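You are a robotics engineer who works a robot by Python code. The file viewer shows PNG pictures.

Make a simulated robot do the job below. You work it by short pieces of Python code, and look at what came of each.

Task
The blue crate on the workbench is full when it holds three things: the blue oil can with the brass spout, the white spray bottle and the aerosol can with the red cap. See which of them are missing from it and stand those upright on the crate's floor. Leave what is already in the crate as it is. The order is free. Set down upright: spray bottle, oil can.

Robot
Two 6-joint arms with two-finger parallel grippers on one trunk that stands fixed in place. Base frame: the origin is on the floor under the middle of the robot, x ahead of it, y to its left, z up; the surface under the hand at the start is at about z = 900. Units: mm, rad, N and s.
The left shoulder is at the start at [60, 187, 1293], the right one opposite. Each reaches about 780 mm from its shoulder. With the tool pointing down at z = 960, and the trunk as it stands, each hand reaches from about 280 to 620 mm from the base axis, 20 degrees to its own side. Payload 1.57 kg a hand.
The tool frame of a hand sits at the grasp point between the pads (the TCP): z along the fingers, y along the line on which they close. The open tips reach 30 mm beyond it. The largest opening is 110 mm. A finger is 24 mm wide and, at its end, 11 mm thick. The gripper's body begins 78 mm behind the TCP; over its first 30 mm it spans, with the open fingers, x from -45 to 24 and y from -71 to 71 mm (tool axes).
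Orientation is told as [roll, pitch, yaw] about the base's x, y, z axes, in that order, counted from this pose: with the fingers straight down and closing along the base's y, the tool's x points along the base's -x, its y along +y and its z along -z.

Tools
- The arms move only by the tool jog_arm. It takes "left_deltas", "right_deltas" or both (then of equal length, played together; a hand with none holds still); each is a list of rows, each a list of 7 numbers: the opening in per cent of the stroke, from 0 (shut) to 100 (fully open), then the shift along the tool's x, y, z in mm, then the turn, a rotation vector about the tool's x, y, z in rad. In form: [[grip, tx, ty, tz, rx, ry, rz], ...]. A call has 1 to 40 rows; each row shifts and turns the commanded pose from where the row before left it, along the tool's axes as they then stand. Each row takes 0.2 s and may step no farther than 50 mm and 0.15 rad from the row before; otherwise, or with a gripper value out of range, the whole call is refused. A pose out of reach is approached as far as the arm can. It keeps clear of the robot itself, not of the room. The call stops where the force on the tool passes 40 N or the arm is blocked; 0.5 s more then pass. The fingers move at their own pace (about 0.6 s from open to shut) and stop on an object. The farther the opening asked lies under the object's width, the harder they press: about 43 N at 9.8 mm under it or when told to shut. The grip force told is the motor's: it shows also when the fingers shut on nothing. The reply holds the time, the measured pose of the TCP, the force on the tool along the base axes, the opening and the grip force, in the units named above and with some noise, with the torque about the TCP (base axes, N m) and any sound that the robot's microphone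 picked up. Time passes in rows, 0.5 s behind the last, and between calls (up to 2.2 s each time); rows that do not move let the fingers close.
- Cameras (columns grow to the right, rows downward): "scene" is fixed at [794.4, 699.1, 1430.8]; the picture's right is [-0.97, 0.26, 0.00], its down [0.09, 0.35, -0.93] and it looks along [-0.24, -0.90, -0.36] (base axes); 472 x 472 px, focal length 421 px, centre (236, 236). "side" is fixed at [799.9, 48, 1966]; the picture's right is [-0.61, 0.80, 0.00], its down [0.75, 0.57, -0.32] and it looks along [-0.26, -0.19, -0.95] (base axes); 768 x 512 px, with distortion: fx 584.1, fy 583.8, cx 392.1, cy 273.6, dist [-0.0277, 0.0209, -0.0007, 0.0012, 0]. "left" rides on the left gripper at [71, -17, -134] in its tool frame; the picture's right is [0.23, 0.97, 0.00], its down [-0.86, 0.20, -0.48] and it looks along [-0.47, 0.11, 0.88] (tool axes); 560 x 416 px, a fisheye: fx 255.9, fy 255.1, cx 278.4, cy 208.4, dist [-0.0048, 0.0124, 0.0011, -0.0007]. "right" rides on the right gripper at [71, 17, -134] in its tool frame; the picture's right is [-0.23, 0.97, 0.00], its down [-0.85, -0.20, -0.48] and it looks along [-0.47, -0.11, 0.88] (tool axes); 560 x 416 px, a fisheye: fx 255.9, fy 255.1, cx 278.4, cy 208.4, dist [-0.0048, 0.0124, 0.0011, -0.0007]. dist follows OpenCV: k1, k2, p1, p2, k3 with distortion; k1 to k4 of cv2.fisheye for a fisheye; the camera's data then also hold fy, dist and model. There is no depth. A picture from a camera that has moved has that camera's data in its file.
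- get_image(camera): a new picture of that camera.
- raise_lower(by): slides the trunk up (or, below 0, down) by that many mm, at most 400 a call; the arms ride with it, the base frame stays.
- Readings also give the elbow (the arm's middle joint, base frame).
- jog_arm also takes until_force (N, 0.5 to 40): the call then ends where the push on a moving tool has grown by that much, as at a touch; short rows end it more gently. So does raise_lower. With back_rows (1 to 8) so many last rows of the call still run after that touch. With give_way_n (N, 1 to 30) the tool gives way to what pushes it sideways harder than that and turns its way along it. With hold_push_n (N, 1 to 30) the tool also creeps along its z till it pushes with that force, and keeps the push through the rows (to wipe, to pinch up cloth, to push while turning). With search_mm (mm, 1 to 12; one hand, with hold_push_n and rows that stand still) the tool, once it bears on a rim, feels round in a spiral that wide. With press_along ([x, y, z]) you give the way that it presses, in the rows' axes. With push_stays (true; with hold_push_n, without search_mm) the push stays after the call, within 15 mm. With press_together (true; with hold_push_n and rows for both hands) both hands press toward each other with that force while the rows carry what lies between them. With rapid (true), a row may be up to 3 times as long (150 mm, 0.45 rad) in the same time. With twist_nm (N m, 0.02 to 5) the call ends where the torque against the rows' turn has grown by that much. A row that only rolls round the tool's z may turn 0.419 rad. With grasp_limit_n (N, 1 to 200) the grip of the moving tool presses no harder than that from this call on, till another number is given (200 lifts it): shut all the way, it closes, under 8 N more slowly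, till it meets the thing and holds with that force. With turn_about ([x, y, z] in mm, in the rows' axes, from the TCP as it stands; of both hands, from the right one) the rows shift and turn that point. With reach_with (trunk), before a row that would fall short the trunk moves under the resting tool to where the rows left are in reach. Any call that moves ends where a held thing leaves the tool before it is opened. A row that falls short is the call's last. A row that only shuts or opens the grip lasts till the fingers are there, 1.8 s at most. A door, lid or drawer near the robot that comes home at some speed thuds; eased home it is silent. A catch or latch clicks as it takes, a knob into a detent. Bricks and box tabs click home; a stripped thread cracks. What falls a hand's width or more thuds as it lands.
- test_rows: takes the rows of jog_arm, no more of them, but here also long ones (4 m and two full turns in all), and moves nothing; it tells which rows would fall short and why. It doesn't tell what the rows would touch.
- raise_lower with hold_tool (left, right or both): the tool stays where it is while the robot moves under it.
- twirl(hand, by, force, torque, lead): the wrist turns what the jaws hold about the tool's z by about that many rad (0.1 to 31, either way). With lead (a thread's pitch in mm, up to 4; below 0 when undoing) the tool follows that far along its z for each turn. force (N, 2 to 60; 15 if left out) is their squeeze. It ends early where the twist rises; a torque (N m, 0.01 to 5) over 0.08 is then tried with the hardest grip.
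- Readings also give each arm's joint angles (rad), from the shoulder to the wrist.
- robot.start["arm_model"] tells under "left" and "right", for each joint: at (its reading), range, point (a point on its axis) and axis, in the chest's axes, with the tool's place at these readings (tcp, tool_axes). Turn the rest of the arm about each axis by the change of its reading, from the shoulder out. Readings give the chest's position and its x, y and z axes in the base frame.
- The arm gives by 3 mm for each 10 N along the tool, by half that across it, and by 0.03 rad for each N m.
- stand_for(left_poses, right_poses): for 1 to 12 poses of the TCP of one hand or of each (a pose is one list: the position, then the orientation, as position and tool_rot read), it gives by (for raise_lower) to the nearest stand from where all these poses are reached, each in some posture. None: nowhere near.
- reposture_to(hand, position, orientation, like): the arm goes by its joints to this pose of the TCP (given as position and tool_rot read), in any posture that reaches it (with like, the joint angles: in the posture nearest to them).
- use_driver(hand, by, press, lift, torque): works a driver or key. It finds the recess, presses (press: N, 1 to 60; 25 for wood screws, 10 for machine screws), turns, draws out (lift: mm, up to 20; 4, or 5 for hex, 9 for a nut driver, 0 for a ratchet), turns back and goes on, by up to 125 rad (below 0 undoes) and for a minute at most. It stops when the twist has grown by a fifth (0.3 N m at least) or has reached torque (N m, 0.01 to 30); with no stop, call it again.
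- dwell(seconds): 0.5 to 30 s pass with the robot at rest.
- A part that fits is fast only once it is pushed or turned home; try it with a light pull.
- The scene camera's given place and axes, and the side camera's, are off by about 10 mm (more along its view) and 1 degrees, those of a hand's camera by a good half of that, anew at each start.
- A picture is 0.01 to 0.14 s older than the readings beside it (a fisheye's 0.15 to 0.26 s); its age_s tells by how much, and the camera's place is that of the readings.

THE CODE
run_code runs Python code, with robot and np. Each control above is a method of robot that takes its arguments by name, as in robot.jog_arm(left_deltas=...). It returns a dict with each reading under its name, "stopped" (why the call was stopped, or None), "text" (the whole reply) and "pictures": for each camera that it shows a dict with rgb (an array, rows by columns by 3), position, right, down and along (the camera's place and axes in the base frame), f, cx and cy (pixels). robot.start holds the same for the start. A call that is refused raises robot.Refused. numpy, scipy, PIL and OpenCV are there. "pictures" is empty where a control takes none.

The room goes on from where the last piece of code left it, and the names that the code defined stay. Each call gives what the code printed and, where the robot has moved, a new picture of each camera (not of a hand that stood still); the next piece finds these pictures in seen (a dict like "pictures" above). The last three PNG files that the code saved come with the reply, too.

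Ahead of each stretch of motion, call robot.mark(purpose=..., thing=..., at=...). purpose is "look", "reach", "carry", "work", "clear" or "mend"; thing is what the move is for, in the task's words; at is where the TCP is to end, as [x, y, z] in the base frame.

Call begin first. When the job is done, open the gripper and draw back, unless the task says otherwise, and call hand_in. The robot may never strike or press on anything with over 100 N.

Request:
begin()

```text
The code runs in /workdir/runs/start0.
clock: 0.0
left_position: [393.6, 101.2, 1253.5]
left_tool_rot: [-0.001, -0.001, 0.0]
left_contact_force: [1.0, 0.1, 0.5]
left_ft_torque: [0.01, 0.01, 0.0]
left_gripper_width: 110.1
left_grip_force: 0.0
left_joint angles: [-0.255, 0.234, 0.0, 1.73, 0.0, 1.178, 0.255]
left_elbow: [153.0, 162.9, 1563.4]
right_position: [466.8, -252.9, 1192.2]
right_tool_rot: [0.0, 0.001, 0.0]
right_contact_force: [-0.6, 0.6, 0.8]
right_ft_torque: [0.03, 0.0, -0.02]
right_gripper_width: 110.1
right_grip_force: 0.0
right_joint angles: [0.159, 0.531, 0.0, 1.52, 0.0, 1.091, -0.159]
right_elbow: [231.8, -216.2, 1522.8]
trunk travel left (down, up): [-821.0, 169.0]
chest position: [1.5, 0.3, 1292.7]
chest axes: [[1.0, 0.0, -0.0013], [0.0, 1.0, 0.0004], [0.0013, -0.0004, 1.0]]
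at 0 s; pictures: scene, right, left, side
```

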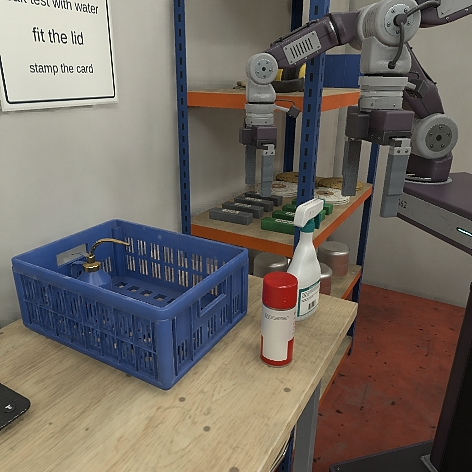

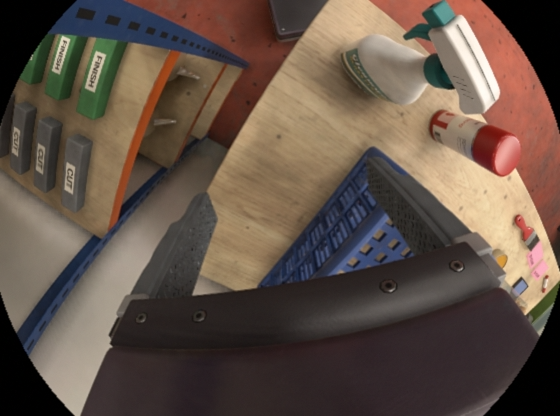

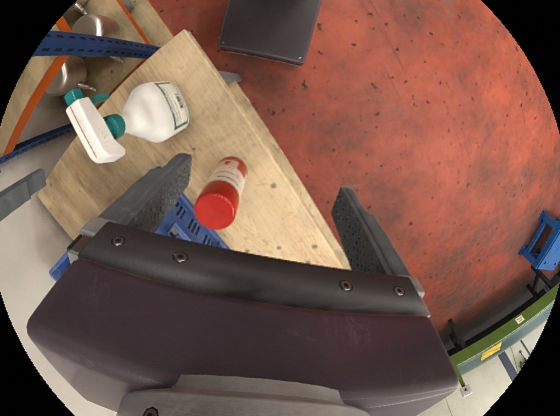

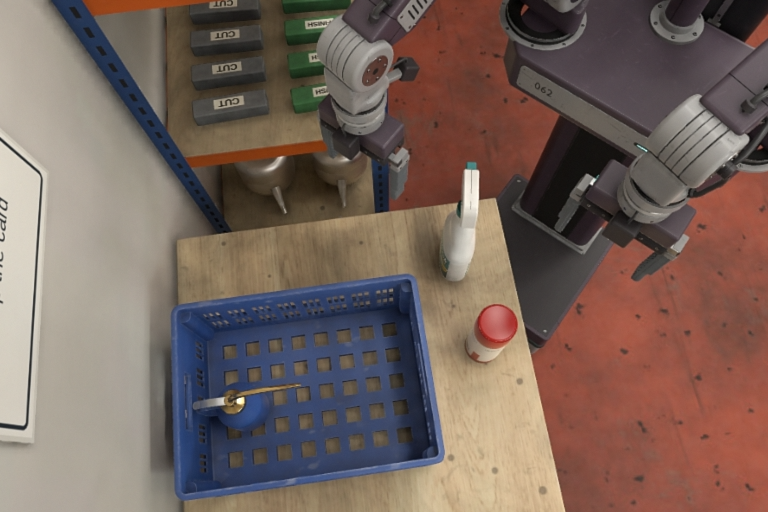

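```python
import cv2, numpy as np
from PIL import Image
S=robot.start
print(S.keys())
P=S['pictures']
for k,v in P.items():
    print(k,{a:(b if a!='rgb' else b.shape) for a,b in v.items()})
print(S['arm_model'])
def crop(p,box,sc,name):
    im=Image.fromarray(p['rgb'].astype(np.uint8)).crop(box)
    im=im.resize((int(im.width*sc),int(im.height*sc)),Image.BICUBIC); im.save(name)
crop(P['scene'],(0,170,380,420),3.5,'a.png')
crop(P['side'],(150,140,560,512),3,'b.png')
```

```text
dict_keys(['stopped', 'text', 'clock', 'left_position', 'left_tool_rot', 'left_contact_force', 'left_ft_torque', 'left_gripper_width', 'left_grip_force', 'left_joint angles', 'left_elbow', 'right_position', 'right_tool_rot', 'right_contact_force', 'right_ft_torque', 'right_gripper_width', 'right_grip_force', 'right_joint angles', 'right_elbow', 'trunk travel left (down, up)', 'chest position', 'chest axes', 'pictures', 'arm_model'])
scene {'position': array([ 794.4,  699.1, 1430.8]), 'right': array([-0.9651,  0.2618,  0.    ]), 'down': array([ 0.0948,  0.3493, -0.9322]), 'along': array([-0.2441, -0.8997, -0.3619]), 'f': 420.9, 'cx': 236.0, 'cy': 236.0, 'age_s': 0.038, 'rgb': (472, 472, 3)}
right {'position': array([ 397.4, -237.6, 1324.5]), 'right': array([ 2.280e-01,  9.737e-01, -2.000e-04]), 'down': array([ 0.8556, -0.2002,  0.4773]), 'along': array([ 0.4647, -0.109 , -0.8787]), 'f': 255.9, 'cx': 278.4, 'cy': 208.4, 'fy': 255.1, 'dist': array([-0.0048,  0.0124,  0.0011, -0.0007]), 'model': 'fisheye', 'age_s': 0.203, 'rgb': (416, 560, 3)}
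left {'position': array([ 324.8,   82.5, 1388.3]), 'right': array([-2.269e-01,  9.739e-01,  7.000e-04]), 'down': array([0.8555, 0.1989, 0.4781]), 'along': array([ 0.4655,  0.1091, -0.8784]), 'f': 255.9, 'cx': 278.4, 'cy': 208.4, 'fy': 255.1, 'dist': array([-0.0048,  0.0124,  0.0011, -0.0007]), 'model': 'fisheye', 'age_s': 0.248, 'rgb': (416, 560, 3)}
side {'position': array([ 799.9,   48. , 1966. ]), 'right': array([-0.6062,  0.7953,  0.    ]), 'down': array([ 0.7531,  0.574 , -0.3216]), 'along': array([-0.2558, -0.1949, -0.9469]), 'f': 584.1, 'cx': 392.1, 'cy': 273.6, 'fy': 583.8, 'dist': array([-0.0277,  0.0209, -0.0007,  0.0012,  0.    ]), 'model': 'radial', 'age_s': 0.024, 'rgb': (512, 768, 3)}
{'left': {'at': [-0.25447, 0.23353, 0.0, 1.72945, 0.0, 1.17792, 0.25464], 'range': [[-2.25147, 2.25147], [-0.31416, 2.70526], [0.0, 0.0], [0.03491, 2.56563], [-2.86234, 2.86234], [-0.95993, 2.00713], [-3.00197, 3.00197]], 'point': [[58.5, 187.9, -99.7], [58.3, 187.9, 0.3], [77.4, 182.9, 83.7], [153.4, 163.2, 270.7], [237.7, 141.3, 270.9], [390.6, 101.5, 205.8], [390.7, 101.5, 135.8]], 'axis': [[-0.0013, 0.0004, 1.0], [0.2517, 0.9678, -0.0001], [0.0, 0.0, 0.0], [0.2517, 0.9678, -0.0001], [-0.8948, 0.2327, 0.3811], [0.2517, 0.9678, 0.0], [-0.0019, 0.0005, 1.0]], 'slides': [False, False, False, False, False, False, False], 'tcp': [391.1, 101.4, -37.2], 'tool_axes': [[-1.0, -0.0003, -0.0019], [-0.0003, 1.0, -0.0005], [0.0019, -0.0005, -1.0]]}, 'right': {'at': [0.15813, 0.53041, 0.0, 1.52036, 0.0, 1.09048, -0.15813], 'range': [[-2.25147, 2.25147], [-0.31416, 2.70526], [0.0, 0.0], [0.03491, 2.56563], [-2.86234, 2.86234], [-0.95993, 2.00713], [-3.00197, 3.00197]], 'point': [[58.5, -186.9, -99.5], [58.3, -186.8, 0.5], [101.1, -193.6, 74.5], [229.2, -214.0, 230.3], [314.9, -227.7, 222.8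], [464.7, -251.6, 144.1], [464.8, -251.6, 74.1]], 'axis': [[0.0013, -0.0004, -1.0], [0.1574, 0.9875, -0.0002], [0.0, 0.0, 0.0], [0.1574, 0.9875, -0.0002], [0.8765, -0.1398, -0.4606], [0.1574, 0.9875, -0.0002], [0.0015, -0.0004, -1.0]], 'slides': [False, False, False, False, False, False, False], 'tcp': [465.1, -251.7, -98.9], 'tool_axes': [[-1.0, 0.0, -0.0015], [0.0, 1.0, -0.0004], [0.0015, -0.0004, -1.0]]}}
at 0 s; pictures: a.png, b.png
```

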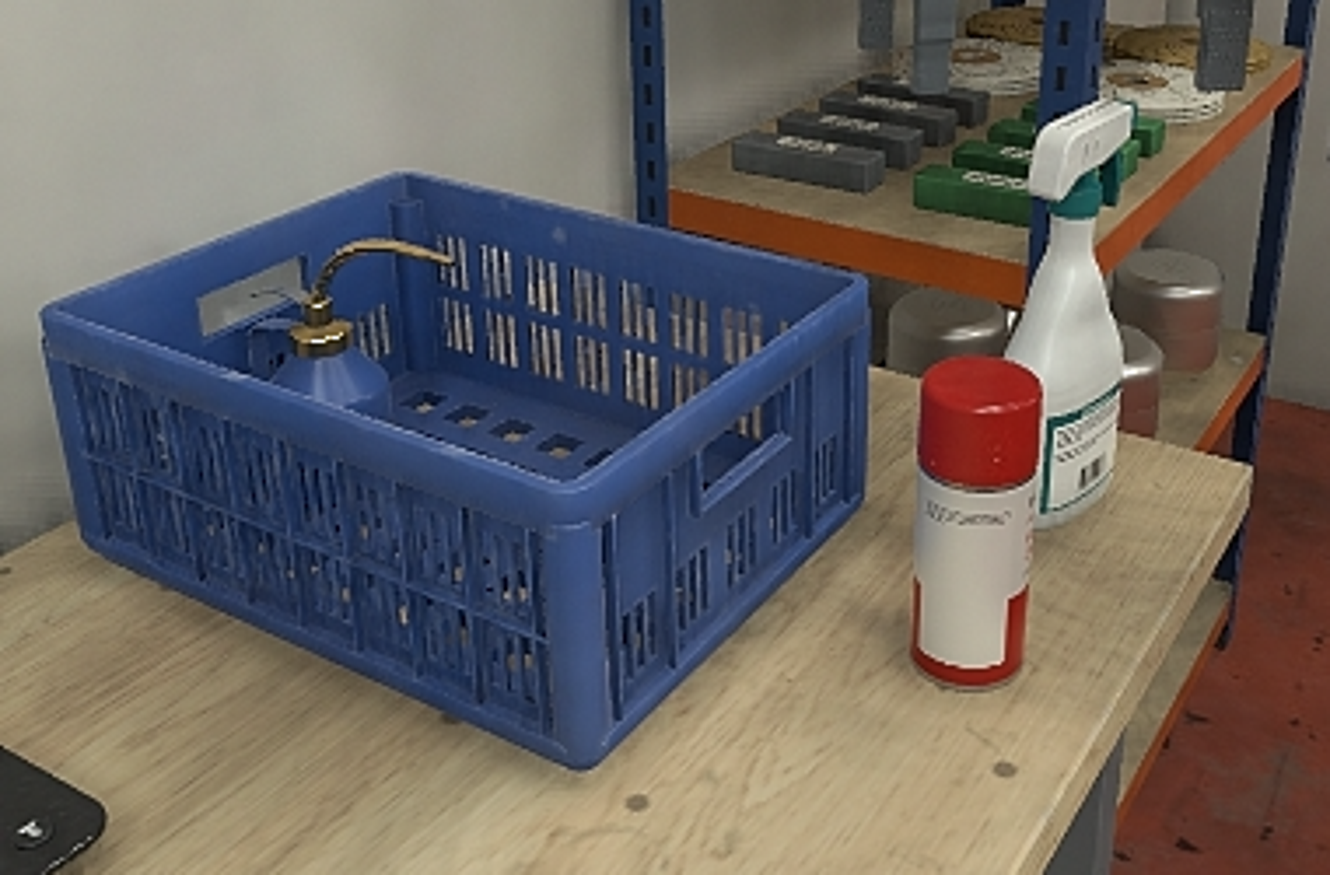

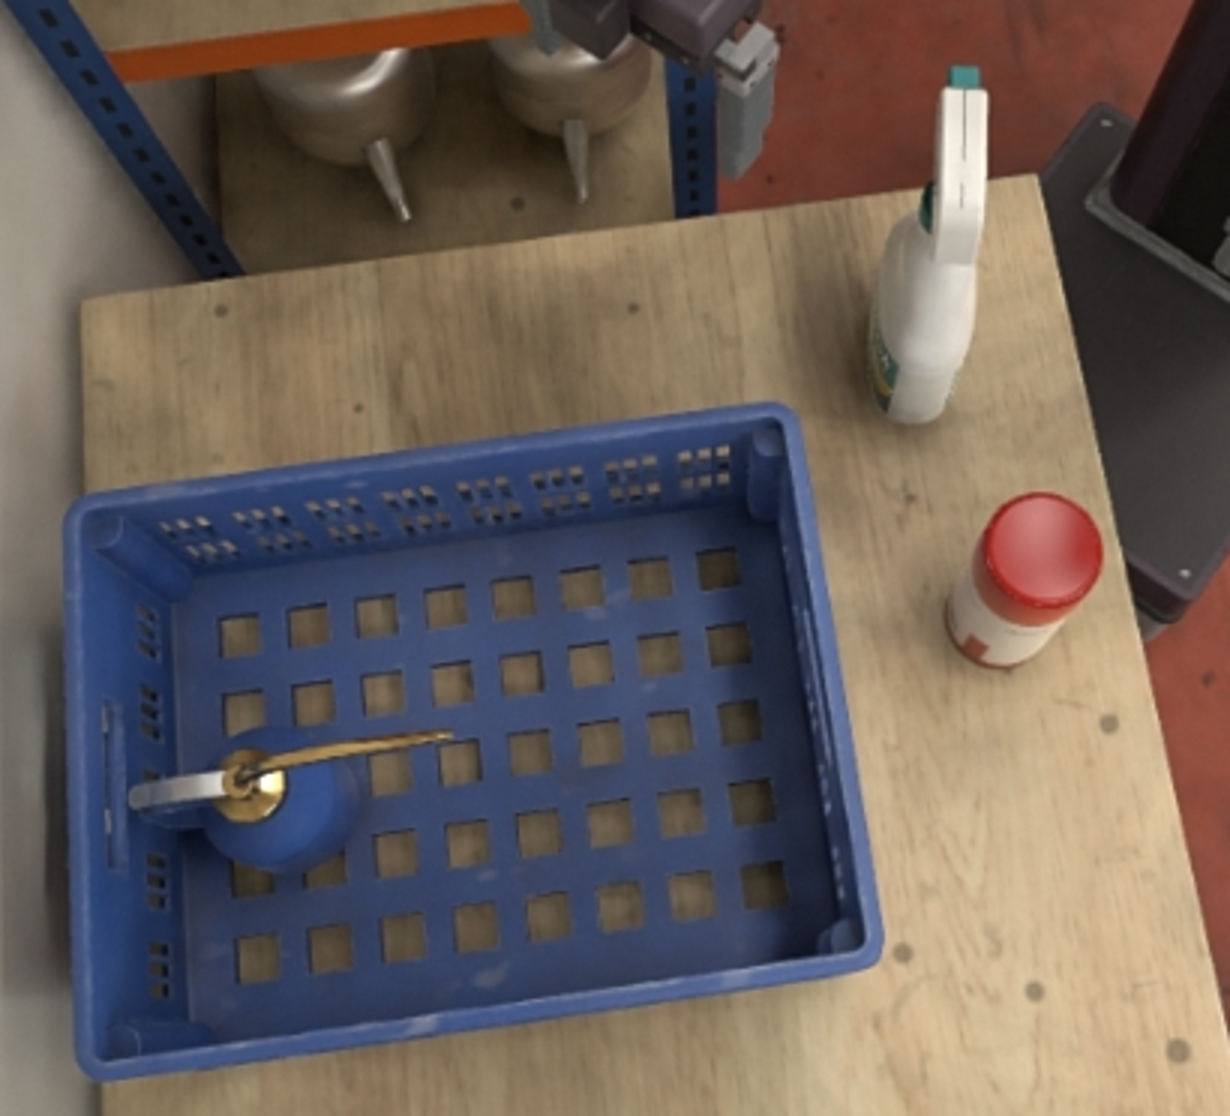

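```python
crop(P['left'],(30,20,290,260),5,'a.png')
crop(P['right'],(310,0,560,200),5,'b.png')
crop(P['scene'],(240,185,345,380),7,'c.png')
```

```text
at 0 s; pictures: a.png, b.png, c.png
```

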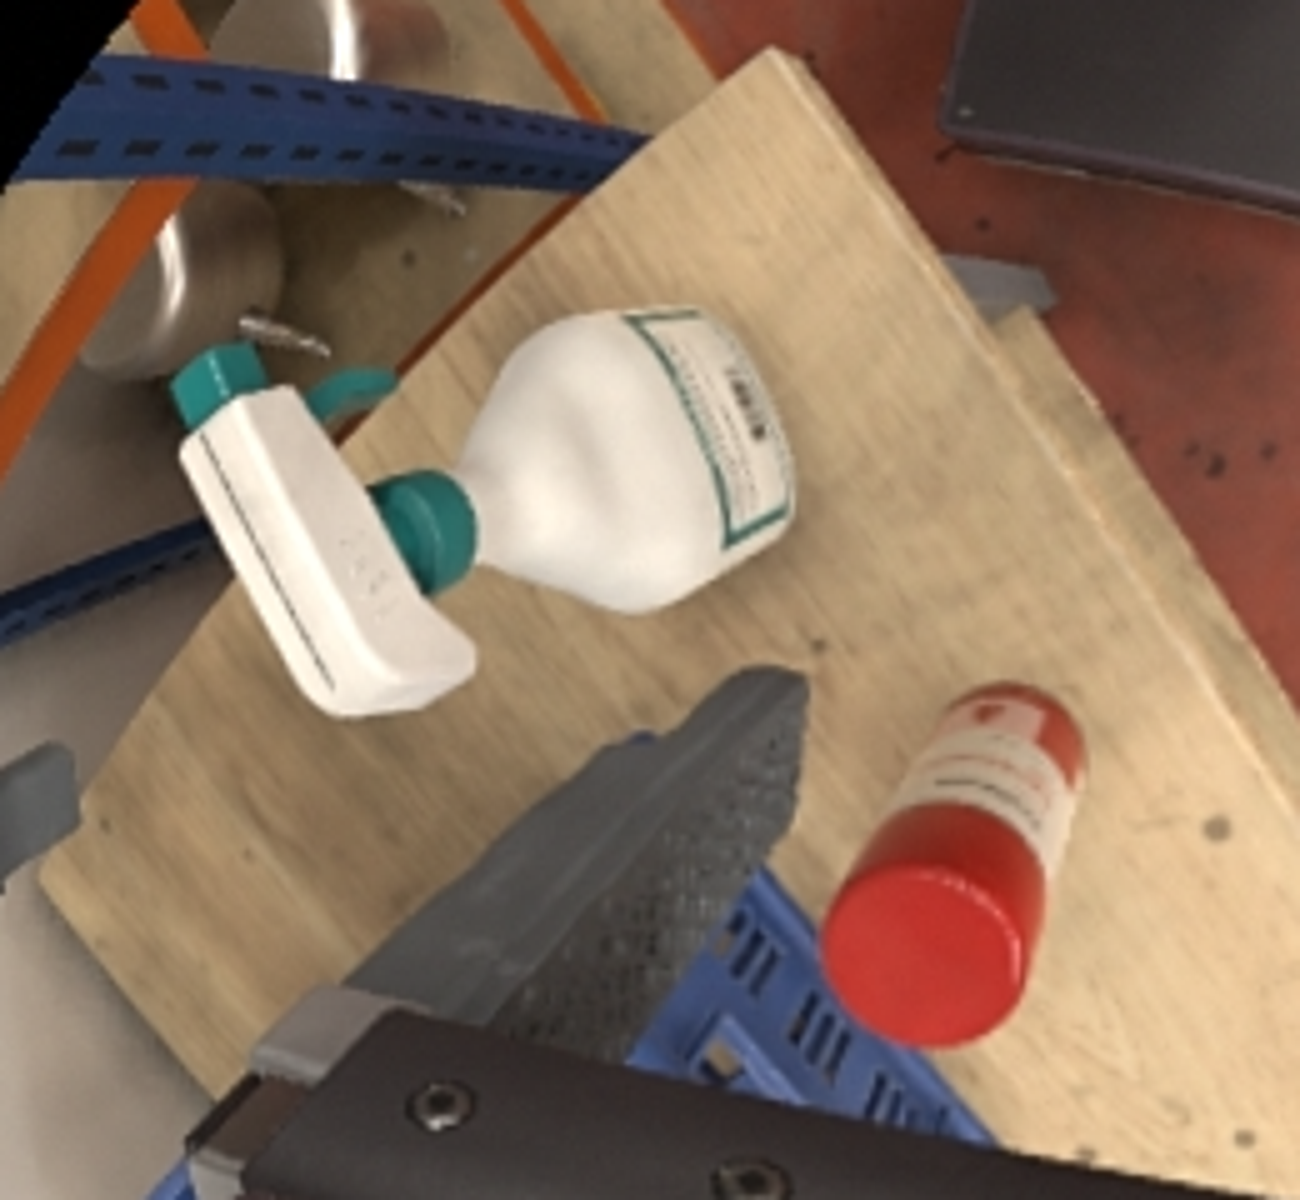

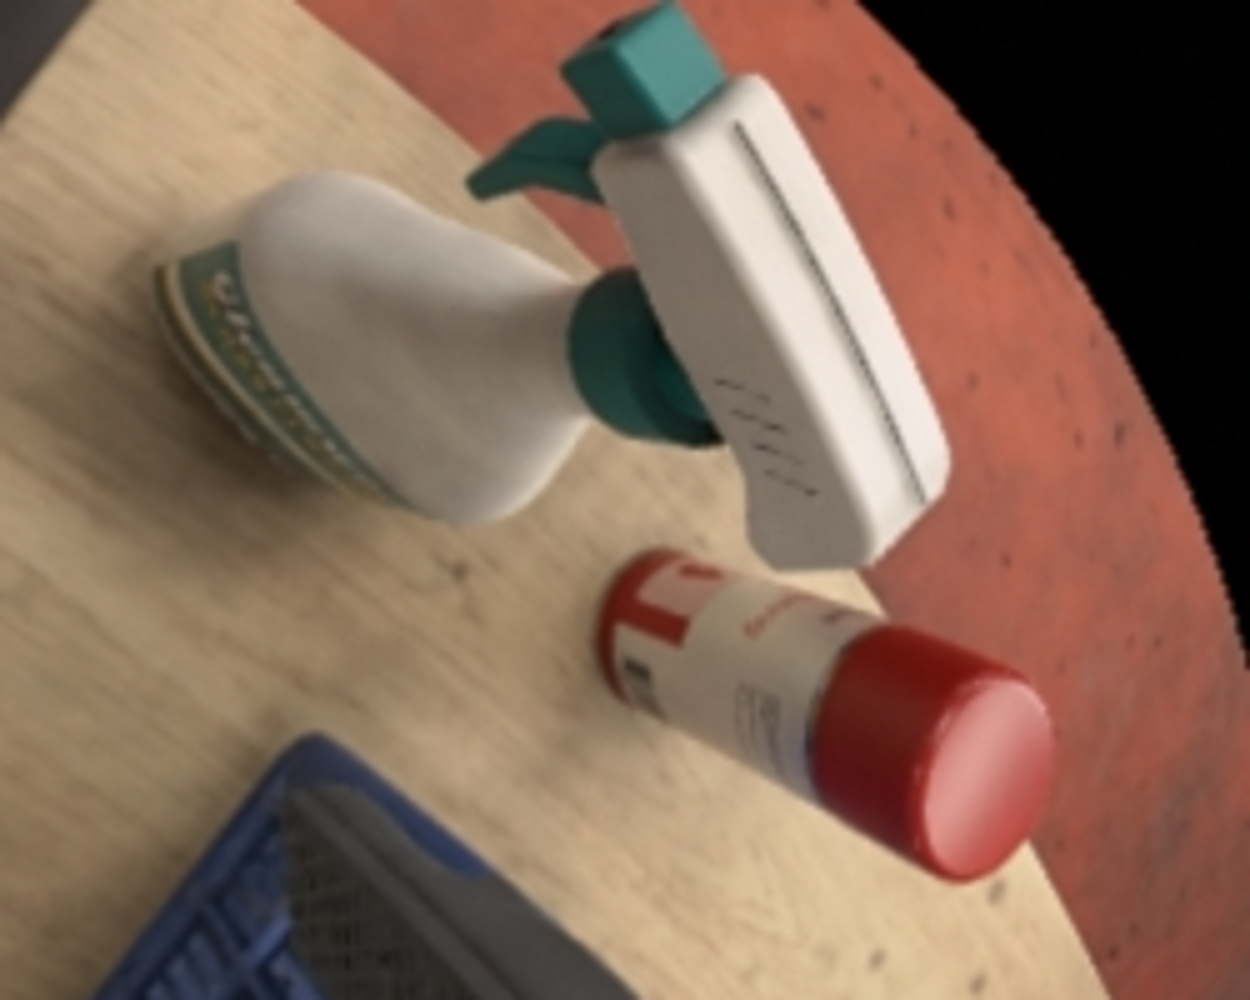

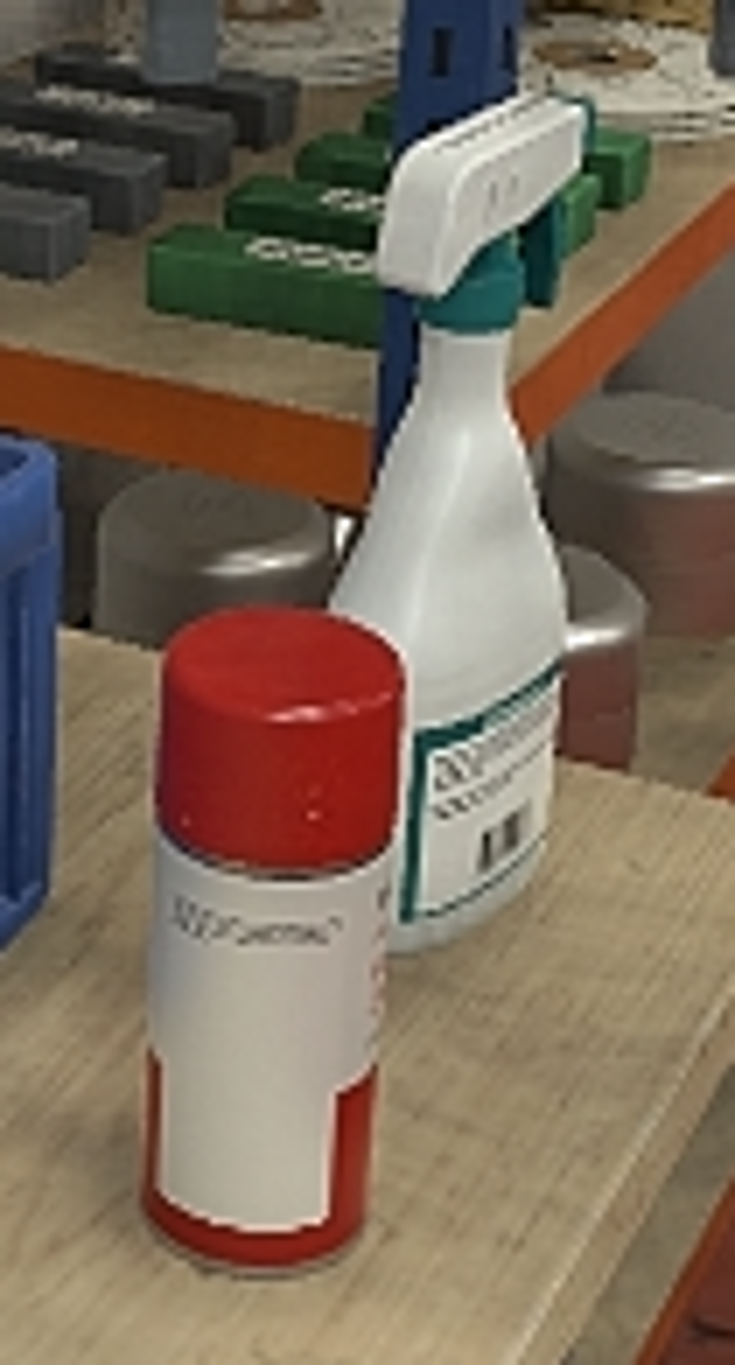

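```python
from scipy.optimize import least_squares
from scipy.spatial.transform import Rotation as Rot
def Rc(p): 
    R=np.array([p['right'],p['down'],p['along']]); u,s,vt=np.linalg.svd(R); return u@vt
def proj(p,X):
    X=np.atleast_2d(np.array(X,float)); c=(X-p['position'])@Rc(p).T
    f=p['f']; fy=p.get('fy',f)
    if p.get('model')=='fisheye':
        r=np.hypot(c[:,0],c[:,1]); th=np.arctan2(r,c[:,2]); k=p['dist']
        td=th*(1+k[0]*th**2+k[1]*th**4+k[2]*th**6+k[3]*th**8)
        x=c[:,0]/np.maximum(r,1e-9)*td; y=c[:,1]/np.maximum(r,1e-9)*td
    else:
        x=c[:,0]/c[:,2]; y=c[:,1]/c[:,2]
        if 'dist' in p:
            k1,k2,p1,p2,k3=p['dist']; r2=x*x+y*y; g=1+k1*r2+k2*r2**2+k3*r2**3
            x,y=x*g+2*p1*x*y+p2*(r2+2*x*x), y*g+p1*(r2+2*y*y)+2*p2*x*y
    return np.c_[f*x+p['cx'],fy*y+p['cy']]
def ray(p,uv):
    K=np.array([[p['f'],0,p['cx']],[0,p.get('fy',p['f']),p['cy']],[0,0,1]])
    pt=np.array([[uv]],float)
    if p.get('model')=='fisheye': n=cv2.fisheye.undistortPoints(pt,K,np.array(p['dist']))[0,0]
    else: n=cv2.undistortPoints(pt,K,np.array(p.get('dist',np.zeros(5))))[0,0]
    d=Rc(p).T@np.array([n[0],n[1],1]); return d/np.linalg.norm(d)
def atz(p,uv,z):
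    d=ray(p,uv); return p['position']+d*(z-p['position'][2])/d[2]
def tri(obs):
    A=np.zeros((3,3)); b=np.zeros(3)
    for p,uv in obs:
        d=ray(p,uv); M=np.eye(3)-np.outer(d,d); A+=M; b+=M@p['position']
    return np.linalg.solve(A,b)
sd=lambda x,y:('side',(150+x/3-.5,140+y/3-.5))
sa=lambda x,y:('scene',(x/3.5-.5,170+y/3.5-.5))
sc=lambda x,y:('scene',(240+x/7-.5,185+y/7-.5))
lf=lambda x,y:('left',(30+x/5-.5,20+y/5-.5))
rt=lambda x,y:('right',(310+x/5-.5,y/5-.5))
pts={
'tc':[sd(1037,175),lf(773,47),sa(1251,465)],
'tf':[sd(82,300),lf(40,878)],
'knot':[sd(910,497),lf(818,647),rt(458,571)],
'p1':[sd(1108,723),lf(1216,828),sa(1005,769)],
'p2':[sd(902,952),lf(1086,1155),sa(450,717)],
'p3':[sd(1034,991),lf(1244,1138),sa(637,803)],
'can':[sd(1043,548),lf(922,955),rt(985,778),sc(283,660)],
'sf':[sd(964,92),lf(201,433),rt(737,122),sc(548,98)],
'sb':[sd(961,208),lf(334,690),rt(926,502),sc(430,148)],
'c1':[sd(792,408),rt(315,737),sa(862,279)],
'c2':[sd(877,958),sa(568,490)],
'c3':[sd(85,1073),sa(45,310)],
'c4':[sd(72,503),sa(402,172)],
'spout':[sd(452,736),sa(455,262)],
}
for k,o in pts.items():
    X=tri([(P[c],uv) for c,uv in o])
    print(k,X.round(1),[ (c,(proj(P[c],X)[0]-uv).round(1)) for c,uv in o])
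def adj(p,d):
    q=dict(p); R=Rot.from_rotvec(d[3:]).as_matrix()
    q['position']=p['position']+d[:3]
    for a in('right','down','along'): q[a]=R@p[a]
    return q
cams=list(P); names=list(pts)
X0=np.array([tri([(P[c],uv) for c,uv in pts[k]]) for k in names])
def res(x):
    Q={c:adj(P[c],x[6*i:6*i+6]) for i,c in enumerate(cams)}
    X=x[24:].reshape(-1,3); r=[]
    for j,k in enumerate(names):
        for c,uv in pts[k]: r+=list((proj(Q[c],X[j])[0]-uv)/(0.6 if k[0]!='c' or k=='can' else 1.2))
    for i,c in enumerate(cams):
        s=1 if c in('scene','side') else .55
        r+=list(x[6*i:6*i+3]/(7*s))+list(x[6*i+3:6*i+6]/(0.012*s))
    zt=X[:6,2]; r+=list((zt-zt.mean())/0.7); r.append((zt.mean()-900)/8)
    return np.array(r)
sol=least_squares(res,np.r_[np.zeros(24),X0.ravel()],x_scale='jac')
Q={c:adj(P[c],sol.x[6*i:6*i+6]) for i,c in enumerate(cams)}
for i,c in enumerate(cams): print(c,sol.x[6*i:6*i+6].round(4))
for j,k in enumerate(names):
    X=sol.x[24:].reshape(-1,3)[j]; print(k,X.round(1),[ (c,(proj(Q[c],X)[0]-uv).round(1)) for c,uv in pts[k]])
```

```text
tc [ 255.3 -111.1  895.4] [('side', array([-2.7, -1.7])), ('left', array([2.1, 2.4])), ('scene', array([ 2.1, -0.5]))]
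tf [ 706.7 -562.4  899.3] [('side', array([-1., -5.])), ('left', array([2.6, 1.6]))]
knot [487.9 -45.7 909. ] [('side', array([ 0.2, -4.4])), ('left', array([3.8, 1.8])), ('right', array([-1.8,  2.2]))]
p1 [537.8 127.8 889.8] [('side', array([-5.6, -1. ])), ('left', array([3.5, 1.2])), ('scene', array([ 2.8, -0.4]))]
p2 [753.4  95.7 921.2] [('side', array([-19.2,   9.4])), ('left', array([-2.9, 17.3])), ('scene', array([40.3, 10.3]))]
p3 [704.6 167.3 922. ] [('side', array([-12.2,  -0.8])), ('left', array([-1.6, 11.6])), ('scene', array([22.2,  9.3]))]
can [ 522.    40.1 1073.2] [('side', array([-1.9, -2. ])), ('left', array([5. , 4.5])), ('right', array([-5.2,  2. ])), ('scene', array([ 4.3, -1.5]))]
sf [ 376.2 -121.6 1173.8] [('side', array([ 1.1, -2.4])), ('left', array([2.7, 5.6])), ('right', array([-8. ,  6.4])), ('scene', array([ 3.3, -1.6]))]
sb [ 429.8  -87.4 1170.3] [('side', array([ 0.2, -2.3])), ('left', array([2.8, 5.5])), ('right', array([-7.3,  5.6])), ('scene', array([ 4., -1.]))]
c1 [ 522.3 -133.8 1039.2] [('side', array([ -7.3, -11. ])), ('right', array([10.2, 21.3])), ('scene', array([9.8, 8. ]))]
c2 [ 748.8   95.1 1073. ] [('side', array([-2.7,  3.6])), ('scene', array([ 4. , -0.7]))]
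c3 [1021.4 -172.6 1079.1] [('side', array([-2.8,  4.4])), ('scene', array([ 3.7, -0. ]))]
c4 [ 821.2 -374.8 1079.9] [('side', array([-2.9,  3.4])), ('scene', array([ 2.7, -0.2]))]
spout [ 791.  -132.8 1100.9] [('side', array([-2.2,  2.8])), ('scene', array([ 2.5, -0.3]))]
scene [-2.00073e+01 -1.77809e+01 -5.12411e+01 -3.20000e-03  1.02400e-01
  3.64000e-02]
right [ 3.3179 -3.122  -7.8333  0.0199 -0.029   0.0128]
left [-2.51970e+00  1.57998e+01  1.36028e+01  8.50000e-03 -2.54000e-02
 -8.40000e-03]
side [ 1.73684e+01 -2.41290e+01  1.33701e+01  1.49000e-02  1.25000e-02
 -3.88000e-02]
tc [260.  -90.2 926.2] [('side', array([ 0. , -0.3])), ('left', array([-1. , -0.9])), ('scene', array([-1.2,  3.9]))]
tf [ 697.8 -546.2  924.9] [('side', array([-0.3,  0.6])), ('left', array([-0. , -1.1]))]
knot [494.7 -39.  923.3] [('side', array([-0.4, -1. ])), ('left', array([-1.2, -0.3])), ('right', array([2.2, 0.5]))]
p1 [532.2 144.8 921.3] [('side', array([ 6.7, -3.4])), ('left', array([ 4.7, -3.3])), ('scene', array([-9.8, -5.3]))]
p2 [748.5 106.5 923.8] [('side', array([-7.8,  9.8])), ('left', array([-3.3,  6.9])), ('scene', array([15.3,  2.3]))]
p3 [697.2 178.7 927.8] [('side', array([-0.2, -3.6])), ('left', array([-2.1,  0.8])), ('scene', array([-1.6,  4.7]))]
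can [ 524.5   48.8 1077. ] [('side', array([2.3, 1.1])), ('left', array([ 1.8, -3. ])), ('right', array([-1.3, -0.8])), ('scene', array([-4.6, -4.5]))]
sf [ 377.6 -120.  1174.4] [('side', array([-1.9,  1.7])), ('left', array([0.4, 2.8])), ('right', array([-0.4, -1.4])), ('scene', array([ 4.1, -0.5]))]
sb [ 431.3  -84.5 1171.2] [('side', array([-0.6,  1.6])), ('left', array([ 0.4, -0.8])), ('right', array([-0.8,  0.9])), ('scene', array([ 3.5, -2.4]))]
c1 [ 514.5 -131.9 1026.3] [('side', array([-5.2, -8.4])), ('right', array([4.6, 5.5])), ('scene', array([ 5.1, 10.5]))]
c2 [ 734.7   91.3 1037.3] [('side', array([ 4.7, -6.4])), ('scene', array([-8. ,  0.5]))]
c3 [1024.8 -216.3  995. ] [('side', array([ 2.4, -4.9])), ('scene', array([-7. , -0.7]))]
c4 [ 806.1 -415.8 1021.1] [('side', array([-0.8,  1.2])), ('scene', array([ 2.3, -0.1]))]
spout [ 779.5 -155.2 1050.5] [('side', array([ 1.5, -2.1])), ('scene', array([-3.4,  0.1]))]
at 0 s; pictures: none, as the robot has not moved
```

```python
pts['p2']=[sd(902,952),lf(1086,1155)]
pts['p3']=[sd(1034,991),lf(1244,1138),sa(450,717)]
pts['c1']=[sd(792,408),sa(862,279)]
pts['p4']=[sd(1177,1051),sa(637,803)]
names=['tc','tf','knot','p1','p2','p3','p4','can','sf','sb','c1','c2','c3','c4','spout']
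X0=np.array([tri([(P[c],uv) for c,uv in pts[k]]) for k in names])
def res(x):
    Q={c:adj(P[c],x[6*i:6*i+6]) for i,c in enumerate(cams)}
    X=x[24:].reshape(-1,3); r=[]
    for j,k in enumerate(names):
        for c,uv in pts[k]: r+=list((proj(Q[c],X[j])[0]-uv)/(0.6 if k[0]!='c' or k=='can' else 1.2))
    for i,c in enumerate(cams):
        s=1 if c in('scene','side') else .55
        r+=list(x[6*i:6*i+3]/(7*s))+list(x[6*i+3:6*i+6]/(0.012*s))
    zt=X[:7,2]; r+=list((zt-zt.mean())/0.7); r.append((zt.mean()-900)/8)
    return np.array(r)
sol=least_squares(res,np.r_[np.zeros(24),X0.ravel()],x_scale='jac')
print(sol.cost)
cov=np.linalg.inv(sol.jac.T@sol.jac); sg=np.sqrt(np.diag(cov))
Q={c:adj(P[c],sol.x[6*i:6*i+6]) for i,c in enumerate(cams)}
D={c:sol.x[6*i:6*i+6] for i,c in enumerate(cams)}
W={}
for i,c in enumerate(cams): print(c,sol.x[6*i:6*i+6].round(4).tolist())
for j,k in enumerate(names):
    X=sol.x[24:].reshape(-1,3)[j]; W[k]=X; print(k,X.round(1),sg[24:].reshape(-1,3)[j].round(1),[ (c,(proj(Q[c],X)[0]-uv).round(1).tolist()) for c,uv in pts[k]])
```

```text
3268.446526605552
scene [-49.5267, -13.2217, -115.4951, -0.0834, 0.1517, 0.0754]
right [4.887, 3.8004, -3.4998, 0.0276, -0.024, -0.0039]
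left [-0.4559, 11.0421, 24.6104, 0.0058, -0.0379, -0.0149]
side [34.8747, -35.8432, -1.0191, 0.0157, 0.0397, -0.0559]
tc [270.8 -87.7 964.6] [3.4 3.3 3.7] [('side', [-0.8, 0.6]), ('left', [-2.6, -0.6]), ('scene', [0.6, 7.4])]
tf [ 684.7 -528.2  961.5] [4.1 5.4 3.7] [('side', [-0.3, 0.9]), ('left', [-0.1, -1.6])]
knot [493.1 -42.6 958.1] [2.9 3.  3.7] [('side', [-0.1, -2.5]), ('left', [-2.5, -0.8]), ('right', [4.1, 1.9])]
p1 [528.3 140.6 951.3] [3.  3.1 3.7] [('side', [11.0, -4.2]), ('left', [7.5, -5.0]), ('scene', [-13.2, -13.1])]
p2 [721.   98.  960.1] [3.3 3.2 3.7] [('side', [1.6, -0.2]), ('left', [-2.1, 1.6])]
p3 [723.3 164.2 961.5] [3.3 3.3 3.7] [('side', [-8.8, 11.7]), ('left', [-6.2, 10.9]), ('scene', [17.5, 5.4])]
p4 [681.3 235.5 970.2] [3.2 3.3 3.7] [('side', [-4.7, -5.1]), ('scene', [-1.5, 8.5])]
can [ 524.6   44.1 1090.2] [2.7 2.8 3.1] [('side', [3.2, 1.5]), ('left', [3.7, -6.1]), ('right', [-2.4, -1.3]), ('scene', [-7.8, -8.3])]
sf [ 382.  -121.4 1191.6] [2.7 2.8 2.8] [('side', [-2.7, 1.0]), ('left', [0.2, 4.7]), ('right', [-0.1, -1.9]), ('scene', [5.3, 2.0])]
sb [ 433.1  -87.6 1186.5] [2.6 2.8 2.7] [('side', [-0.8, 0.2]), ('left', [1.0, -1.3]), ('right', [-0.7, 1.8]), ('scene', [4.4, -1.8])]
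c1 [ 532.1 -113.1 1078. ] [3.3 3.6 4.2] [('side', [-0.4, 0.4]), ('scene', [0.7, -0.1])]
c2 [ 722.    81.7 1028. ] [3.4 3.4 4. ] [('side', [6.5, -9.8]), ('scene', [-11.6, 0.6])]
c3 [1011.4 -226.   990.8] [4.7 4.5 5.7] [('side', [1.3, -3.1]), ('scene', [-4.4, -0.6])]
c4 [ 796.3 -405.4 1050.1] [4.2 5.3 6. ] [('side', [-2.3, 3.6]), ('scene', [6.8, -0.1])]
spout [ 770.7 -161.4 1056.2] [3.4 3.4 4.1] [('side', [1.1, -1.8]), ('scene', [-2.8, 0.1])]
at 0 s; pictures: none, as the robot has not moved
```

```python
for k in names[:7]:
    print(k,[(c,atz(P[c],uv,900).round(0)[:2].tolist()) for c,uv in pts[k]])
def ortho(p,z,x0=200,x1=1100,y0=-600,y1=450,s=1.5):
    xs=np.arange(x1,x0,-s); ys=np.arange(y1,y0,-s)
    X,Y=np.meshgrid(xs,ys,indexing='ij')
    uv=proj(p,np.c_[X.ravel(),Y.ravel(),np.full(X.size,z)]).astype(np.float32)
    return cv2.remap(p['rgb'].astype(np.uint8),uv[:,0].reshape(X.shape),uv[:,1].reshape(X.shape),cv2.INTER_CUBIC)
Image.fromarray(np.vstack([np.hstack([ortho(P['scene'],900),ortho(P['side'],900)]),np.hstack([ortho(P['left'],900),ortho(P['right'],900)])])).save('a.png')
```

```text
tc [('side', [257.0, -104.0]), ('left', [251.0, -115.0]), ('scene', [266.0, -103.0])]
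tf [('side', [713.0, -553.0]), ('left', [703.0, -574.0])]
knot [('side', [492.0, -42.0]), ('left', [489.0, -57.0]), ('right', [486.0, -37.0])]
p1 [('side', [536.0, 136.0]), ('left', [532.0, 119.0]), ('scene', [548.0, 138.0])]
p2 [('side', [720.0, 114.0]), ('left', [715.0, 95.0])]
p3 [('side', [691.0, 188.0]), ('left', [686.0, 167.0]), ('scene', [822.0, 22.0])]
p4 [('side', [669.0, 271.0]), ('scene', [734.0, 113.0])]
at 0 s; pictures: a.png
```

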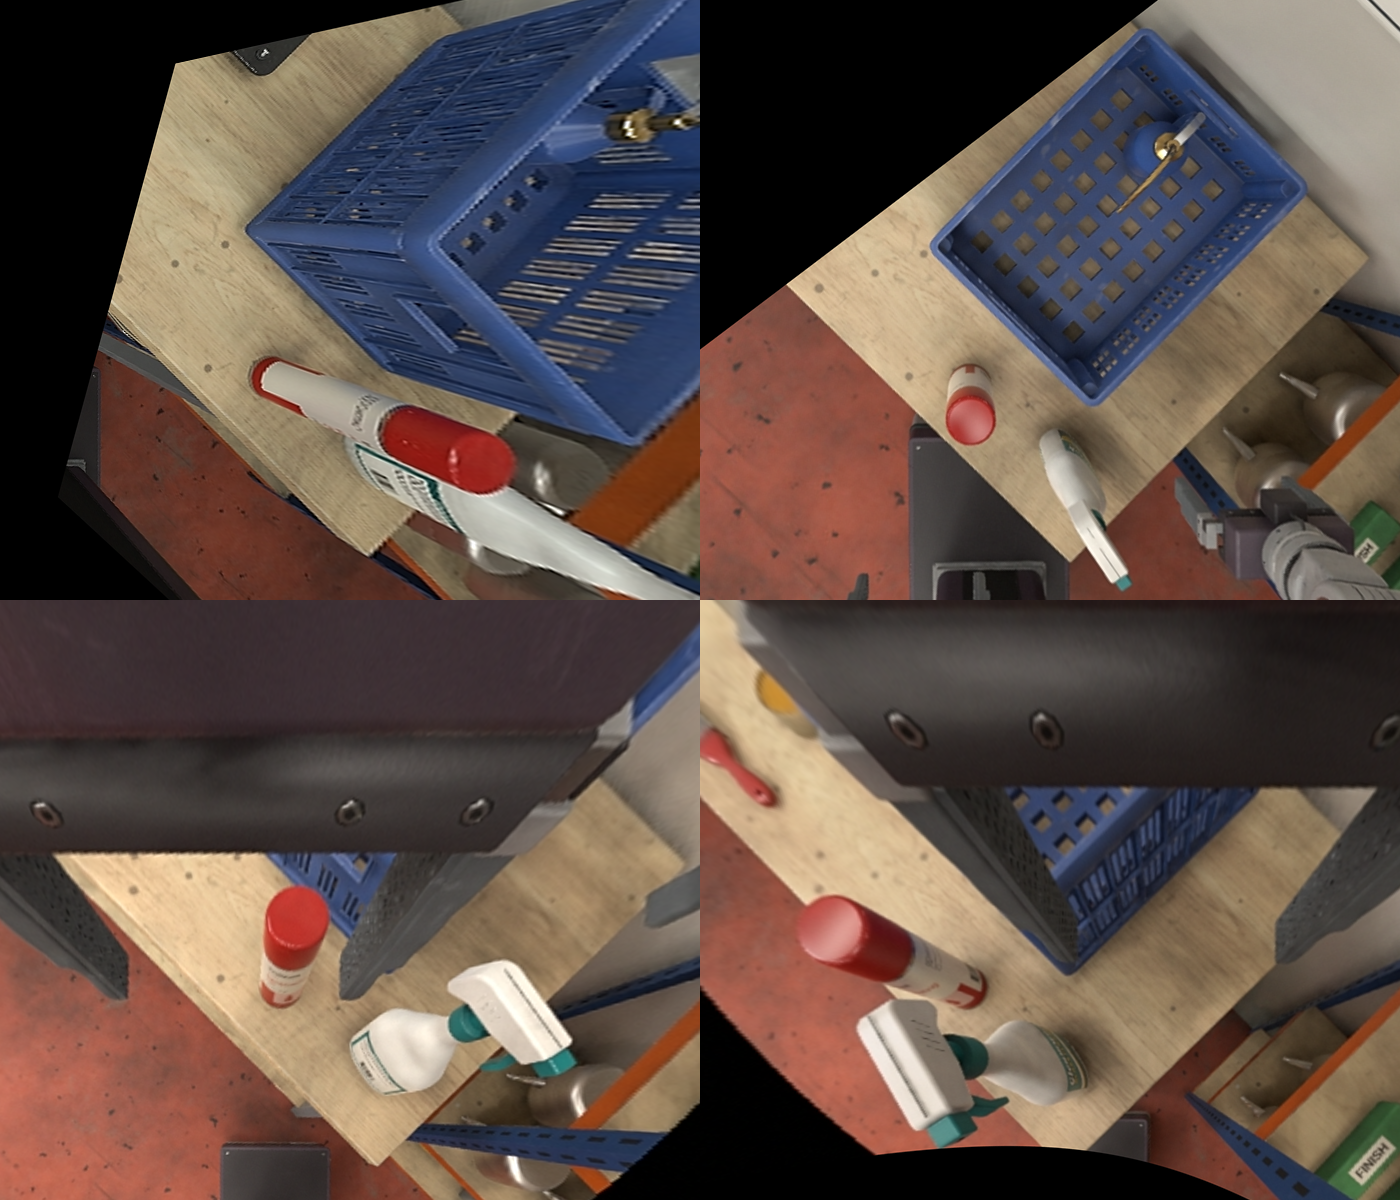

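```python
def o2uv(c,col,row,z=900): return (c,tuple(proj(P[c],[1100-row*1.5,450-col*1.5,z])[0]))
print([atz(P['right'],rt(*a)[1],900).round() for a in [(876,960),(997,890),(1004,979)]])
pts['p2']=[sd(902,952),lf(1086,1155),sa(637,803)]
pts['p3']=[sd(1034,991),lf(1244,1138),o2uv('scene',175,263.3)]
names=['tc','tf','knot','p1','p2','p3','can','sf','sb','c1','c2','c3','c4','spout']
X0=np.array([tri([(P[c],uv) for c,uv in pts[k]]) for k in names])
def res(x):
    Q={c:adj(P[c],x[6*i:6*i+6]) for i,c in enumerate(cams)}
    X=x[24:].reshape(-1,3); r=[]
    for j,k in enumerate(names):
        for c,uv in pts[k]: r+=list((proj(Q[c],X[j])[0]-uv)/(0.6 if k[0]!='c' or k=='can' else 1.2))
    for i,c in enumerate(cams):
        s=1 if c in('scene','side') else .55
        r+=list(x[6*i:6*i+3]/(7*s))+list(x[6*i+3:6*i+6]/(0.012*s))
    zt=X[:6,2]; r+=list((zt-zt.mean())/0.7); r.append((zt.mean()-900)/8)
    return np.array(r)
sol=least_squares(res,np.r_[np.zeros(24),X0.ravel()],x_scale='jac')
print(sol.cost)
cov=np.linalg.inv(sol.jac.T@sol.jac); sg=np.sqrt(np.diag(cov))
Q={c:adj(P[c],sol.x[6*i:6*i+6]) for i,c in enumerate(cams)}
D={c:sol.x[6*i:6*i+6] for i,c in enumerate(cams)}
W={}
for i,c in enumerate(cams): print(c,sol.x[6*i:6*i+6].round(4).tolist())
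for j,k in enumerate(names):
    X=sol.x[24:].reshape(-1,3)[j]; W[k]=X; print(k,X.round(1),sg[24:].reshape(-1,3)[j].round(1),[ (c,(proj(Q[c],X)[0]-uv).round(1).tolist()) for c,uv in pts[k]])
```

```text
[array([688., 188., 900.]), array([666., 272., 900.]), array([719., 292., 900.])]
14.869100177944697
scene [-6.3466, -8.8287, -3.6277, 0.0019, 0.0052, -0.0081]
right [1.5337, -5.7463, -3.511, -0.0028, -0.0051, 0.0031]
left [1.0472, 7.851, 4.3698, 0.0094, 0.0011, 0.0025]
side [-2.1853, 1.8711, 2.1561, -0.0078, -0.0014, -0.0126]
tc [ 252.1 -104.3  898.3] [3.6 3.5 4.1] [('side', [0.1, -0.2]), ('left', [-0.2, 0.2]), ('scene', [0.0, 0.4])]
tf [ 704.7 -562.4  898.2] [4.3 5.8 4.1] [('side', [0.1, 0.3]), ('left', [-0.5, -0.3])]
knot [489.7 -44.9 898.3] [3.1 3.1 4.1] [('side', [-0.1, 0.0]), ('left', [0.2, -0.6]), ('right', [0.1, 0.4])]
p1 [535.2 133.3 898.1] [3.1 3.2 4. ] [('side', [0.0, -0.1]), ('left', [0.4, -0.1]), ('scene', [-0.3, -0.2])]
p2 [719.9 108.6 898.2] [3.4 3.3 4. ] [('side', [-0.3, 0.1]), ('left', [0.1, 0.1]), ('scene', [0.3, 0.0])]
p3 [692.  182.4 898.1] [3.4 3.3 4. ] [('side', [-0.3, -0.0]), ('left', [0.4, 0.2]), ('scene', [0.1, -0.1])]
can [ 520.7   42.5 1071.9] [2.8 2.8 3.2] [('side', [-0.0, -0.2]), ('left', [-0.1, 0.4]), ('right', [0.1, -0.4]), ('scene', [-0.2, 0.2])]
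sf [ 373.4 -120.7 1170.5] [2.7 2.8 2.9] [('side', [0.4, -0.2]), ('left', [0.3, 0.4]), ('right', [-0.2, -0.1]), ('scene', [-0.3, -0.4])]
sb [ 427.7  -85.7 1167.2] [2.6 2.8 2.8] [('side', [0.2, 0.1]), ('left', [-0.3, -0.3]), ('right', [0.0, 0.2]), ('scene', [0.1, 0.3])]
c1 [ 537.7 -109.2 1071.8] [3.4 3.7 4.6] [('side', [-0.6, 0.6]), ('scene', [1.1, -0.3])]
c2 [ 742.    91.1 1070.4] [3.4 3.4 4. ] [('side', [-0.2, 0.2]), ('scene', [0.3, -0.0])]
c3 [1013.3 -184.  1072.8] [4.6 4.4 5.2] [('side', [0.0, -0.0]), ('scene', [-0.0, -0.0])]
c4 [ 809.  -386.1 1073.1] [4.2 5.3 6.1] [('side', [-0.3, 0.4]), ('scene', [0.8, -0.1])]
spout [ 782.1 -139.3 1096.2] [3.4 3.3 3.9] [('side', [0.2, -0.2]), ('scene', [-0.4, 0.0])]
at 0 s; pictures: none, as the robot has not moved
```

```python
T=lambda *o: tri([(Q[c],uv) for c,uv in o])
AZ=lambda o,z: atz(Q[o[0]],o[1],z)
print('can dia',np.linalg.norm(AZ(sd(984,548),1068)-AZ(sd(1103,548),1068)))
u=(W['sb']-W['sf']); u[2]=0; u/=np.linalg.norm(u); v=np.array([-u[1],u[0],0]); print('head dir',np.degrees(np.arctan2(u[1],u[0])))
for nm,o in dict(fl=sd(942,90),fr=sd(988,90),bl=sd(939,215),br=sd(984,215),noz=sd(964,67)).items():
    X=AZ(o,1166)-W['sf']; print(nm,round(X@u,1),round(X@v,1))
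def onplane(o,off=0):
    p=Q[o[0]]; d=ray(p,o[1]); t=((W['sf']+off*v-p['position'])@v)/(d@v); X=p['position']+t*d
    return round((X-W['sf'])@u,1),round(X[2],1)
for nm,o in dict(topfront=lf(237,398),botfront=lf(295,388),botmid=lf(372,490),botmid2=lf(425,590),tail=lf(475,650),topback=lf(385,675)).items(): print(nm,onplane(o,12))
for nm,o in dict(neckf=lf(458,466),neckb=lf(480,563),trig=lf(395,380),bodyf=lf(590,312),bodyb=lf(640,612),rneckf=rt(580,287),rneckb=rt(592,420),rtrig=rt(472,188)).items(): print(nm,onplane(o,0))
print('neck',T(lf(470,515),rt(586,353),sc(465,370)))
print('oil cap',T(sd(250,783),sa(321,328)))
ea=W['c2']-W['c1']+W['c3']-W['c4']; ea[2]=0; ea/=np.linalg.norm(ea); eb=np.array([ea[1],-ea[0],0]); print(ea,eb,np.degrees(np.arctan2(ea[1],ea[0])))
CC=(W['c1']+W['c2']+W['c3']+W['c4'])/4; print(CC)
def cr(X): X=np.array(X)-CC; return round(X@ea,1),round(X@eb,1)
for k in('c1','c2','c3','c4','spout','can','sf','sb'): print(k,cr(W[k]))
for a in [(716,569),(727,644),(738,721),(751,802),(764,884),(647,578),(580,587),(513,597),(240,634),(257,958),(695,551),(738,587)]: print(a,cr(AZ(sd(*a),903)),AZ(sd(*a),903).round())
for a in [(778,425),(858,945),(800,600)]: print('inner rim',cr(AZ(sd(*a),1072)))
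for a in [(424,402),(466,416),(511,430),(560,446)]: print([ (z,cr(AZ(sa(*a),z))) for z in (900,905,910)])
```

```text
can dia 62.776461274208714
head dir 32.769766484074175
fl -2.5 -11.5
fr -4.0 12.2
bl 68.4 -11.1
br 66.9 11.5
noz -16.7 -0.4
topfront (np.float64(-1.9), np.float64(1169.0))
botfront (np.float64(-1.4), np.float64(1149.0))
botmid (np.float64(27.7), np.float64(1137.7))
botmid2 (np.float64(55.1), np.float64(1135.5))
tail (np.float64(73.8), np.float64(1128.0))
topback (np.float64(68.3), np.float64(1162.9))
neckf (np.float64(25.7), np.float64(1081.4))
neckb (np.float64(53.5), np.float64(1091.6))
trig (np.float64(-2.8), np.float64(1092.7))
bodyf (np.float64(-16.4), np.float64(965.0))
bodyb (np.float64(88.9), np.float64(1021.9))
rneckf (np.float64(25.3), np.float64(1100.8))
rneckb (np.float64(58.7), np.float64(1070.0))
rtrig (np.float64(1.0), np.float64(1088.6))
neck [ 406.49707482  -98.67729466 1088.39947593]
oil cap [ 866.30398813 -225.41967166 1025.21594982]
[0.71256499 0.70160612 0.        ] [ 0.70160612 -0.71256499  0.        ] 44.55600537052371
[ 775.49666719 -147.04360408 1072.04093988]
c1 (np.float64(-142.9), np.float64(-193.8))
c2 (np.float64(143.2), np.float64(-193.2))
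c3 (np.float64(143.5), np.float64(193.2))
c4 (np.float64(-143.8), np.float64(193.8))
spout (np.float64(10.1), np.float64(-0.9))
can (np.float64(-48.6), np.float64(-313.9))
sf (np.float64(-268.0), np.float64(-300.9))
sb (np.float64(-204.8), np.float64(-287.7))
(716, 569) (np.float64(-101.8), np.float64(-145.5)) [ 601. -115.  903.]
(727, 644) (np.float64(-54.1), np.float64(-145.7)) [635. -81. 903.]
(738, 721) (np.float64(-6.4), np.float64(-145.8)) [669. -48. 903.]
(751, 802) (np.float64(42.4), np.float64(-146.7)) [703. -13. 903.]
(764, 884) (np.float64(90.5), np.float64(-147.4)) [737.  22. 903.]
(647, 578) (np.float64(-102.1), np.float64(-102.2)) [ 631. -146.  903.]
(580, 587) (np.float64(-102.3), np.float64(-60.3)) [ 660. -176.  903.]
(513, 597) (np.float64(-101.7), np.float64(-18.3)) [ 690. -205.  903.]
(240, 634) (np.float64(-101.9), np.float64(151.6)) [ 809. -327.  903.]
(257, 958) (np.float64(91.5), np.float64(151.7)) [ 947. -191.  903.]
(695, 551) (np.float64(-115.1), np.float64(-134.1)) [ 599. -132.  903.]
(738, 587) (np.float64(-88.5), np.float64(-157.4)) [602. -97. 903.]
inner rim (np.float64(-135.2), np.float64(-186.1))
inner rim (np.float64(135.7), np.float64(-185.2))
inner rim (np.float64(-38.7), np.float64(-183.2))
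[(900, (np.float64(-117.5), np.float64(171.3))), (905, (np.float64(-110.7), np.float64(164.1))), (910, (np.float64(-104.0), np.float64(156.9)))]
[(900, (np.float64(-116.9), np.float64(128.4))), (905, (np.float64(-110.1), np.float64(121.6))), (910, (np.float64(-103.4), np.float64(114.8)))]
[(900, (np.float64(-117.4), np.float64(85.1))), (905, (np.float64(-110.6), np.float64(78.7))), (910, (np.float64(-103.8), np.float64(72.4)))]
[(900, (np.float64(-117.0), np.float64(39.0))), (905, (np.float64(-110.3), np.float64(33.1))), (910, (np.float64(-103.5), np.float64(27.2)))]
at 0 s; pictures: none, as the robot has not moved
```

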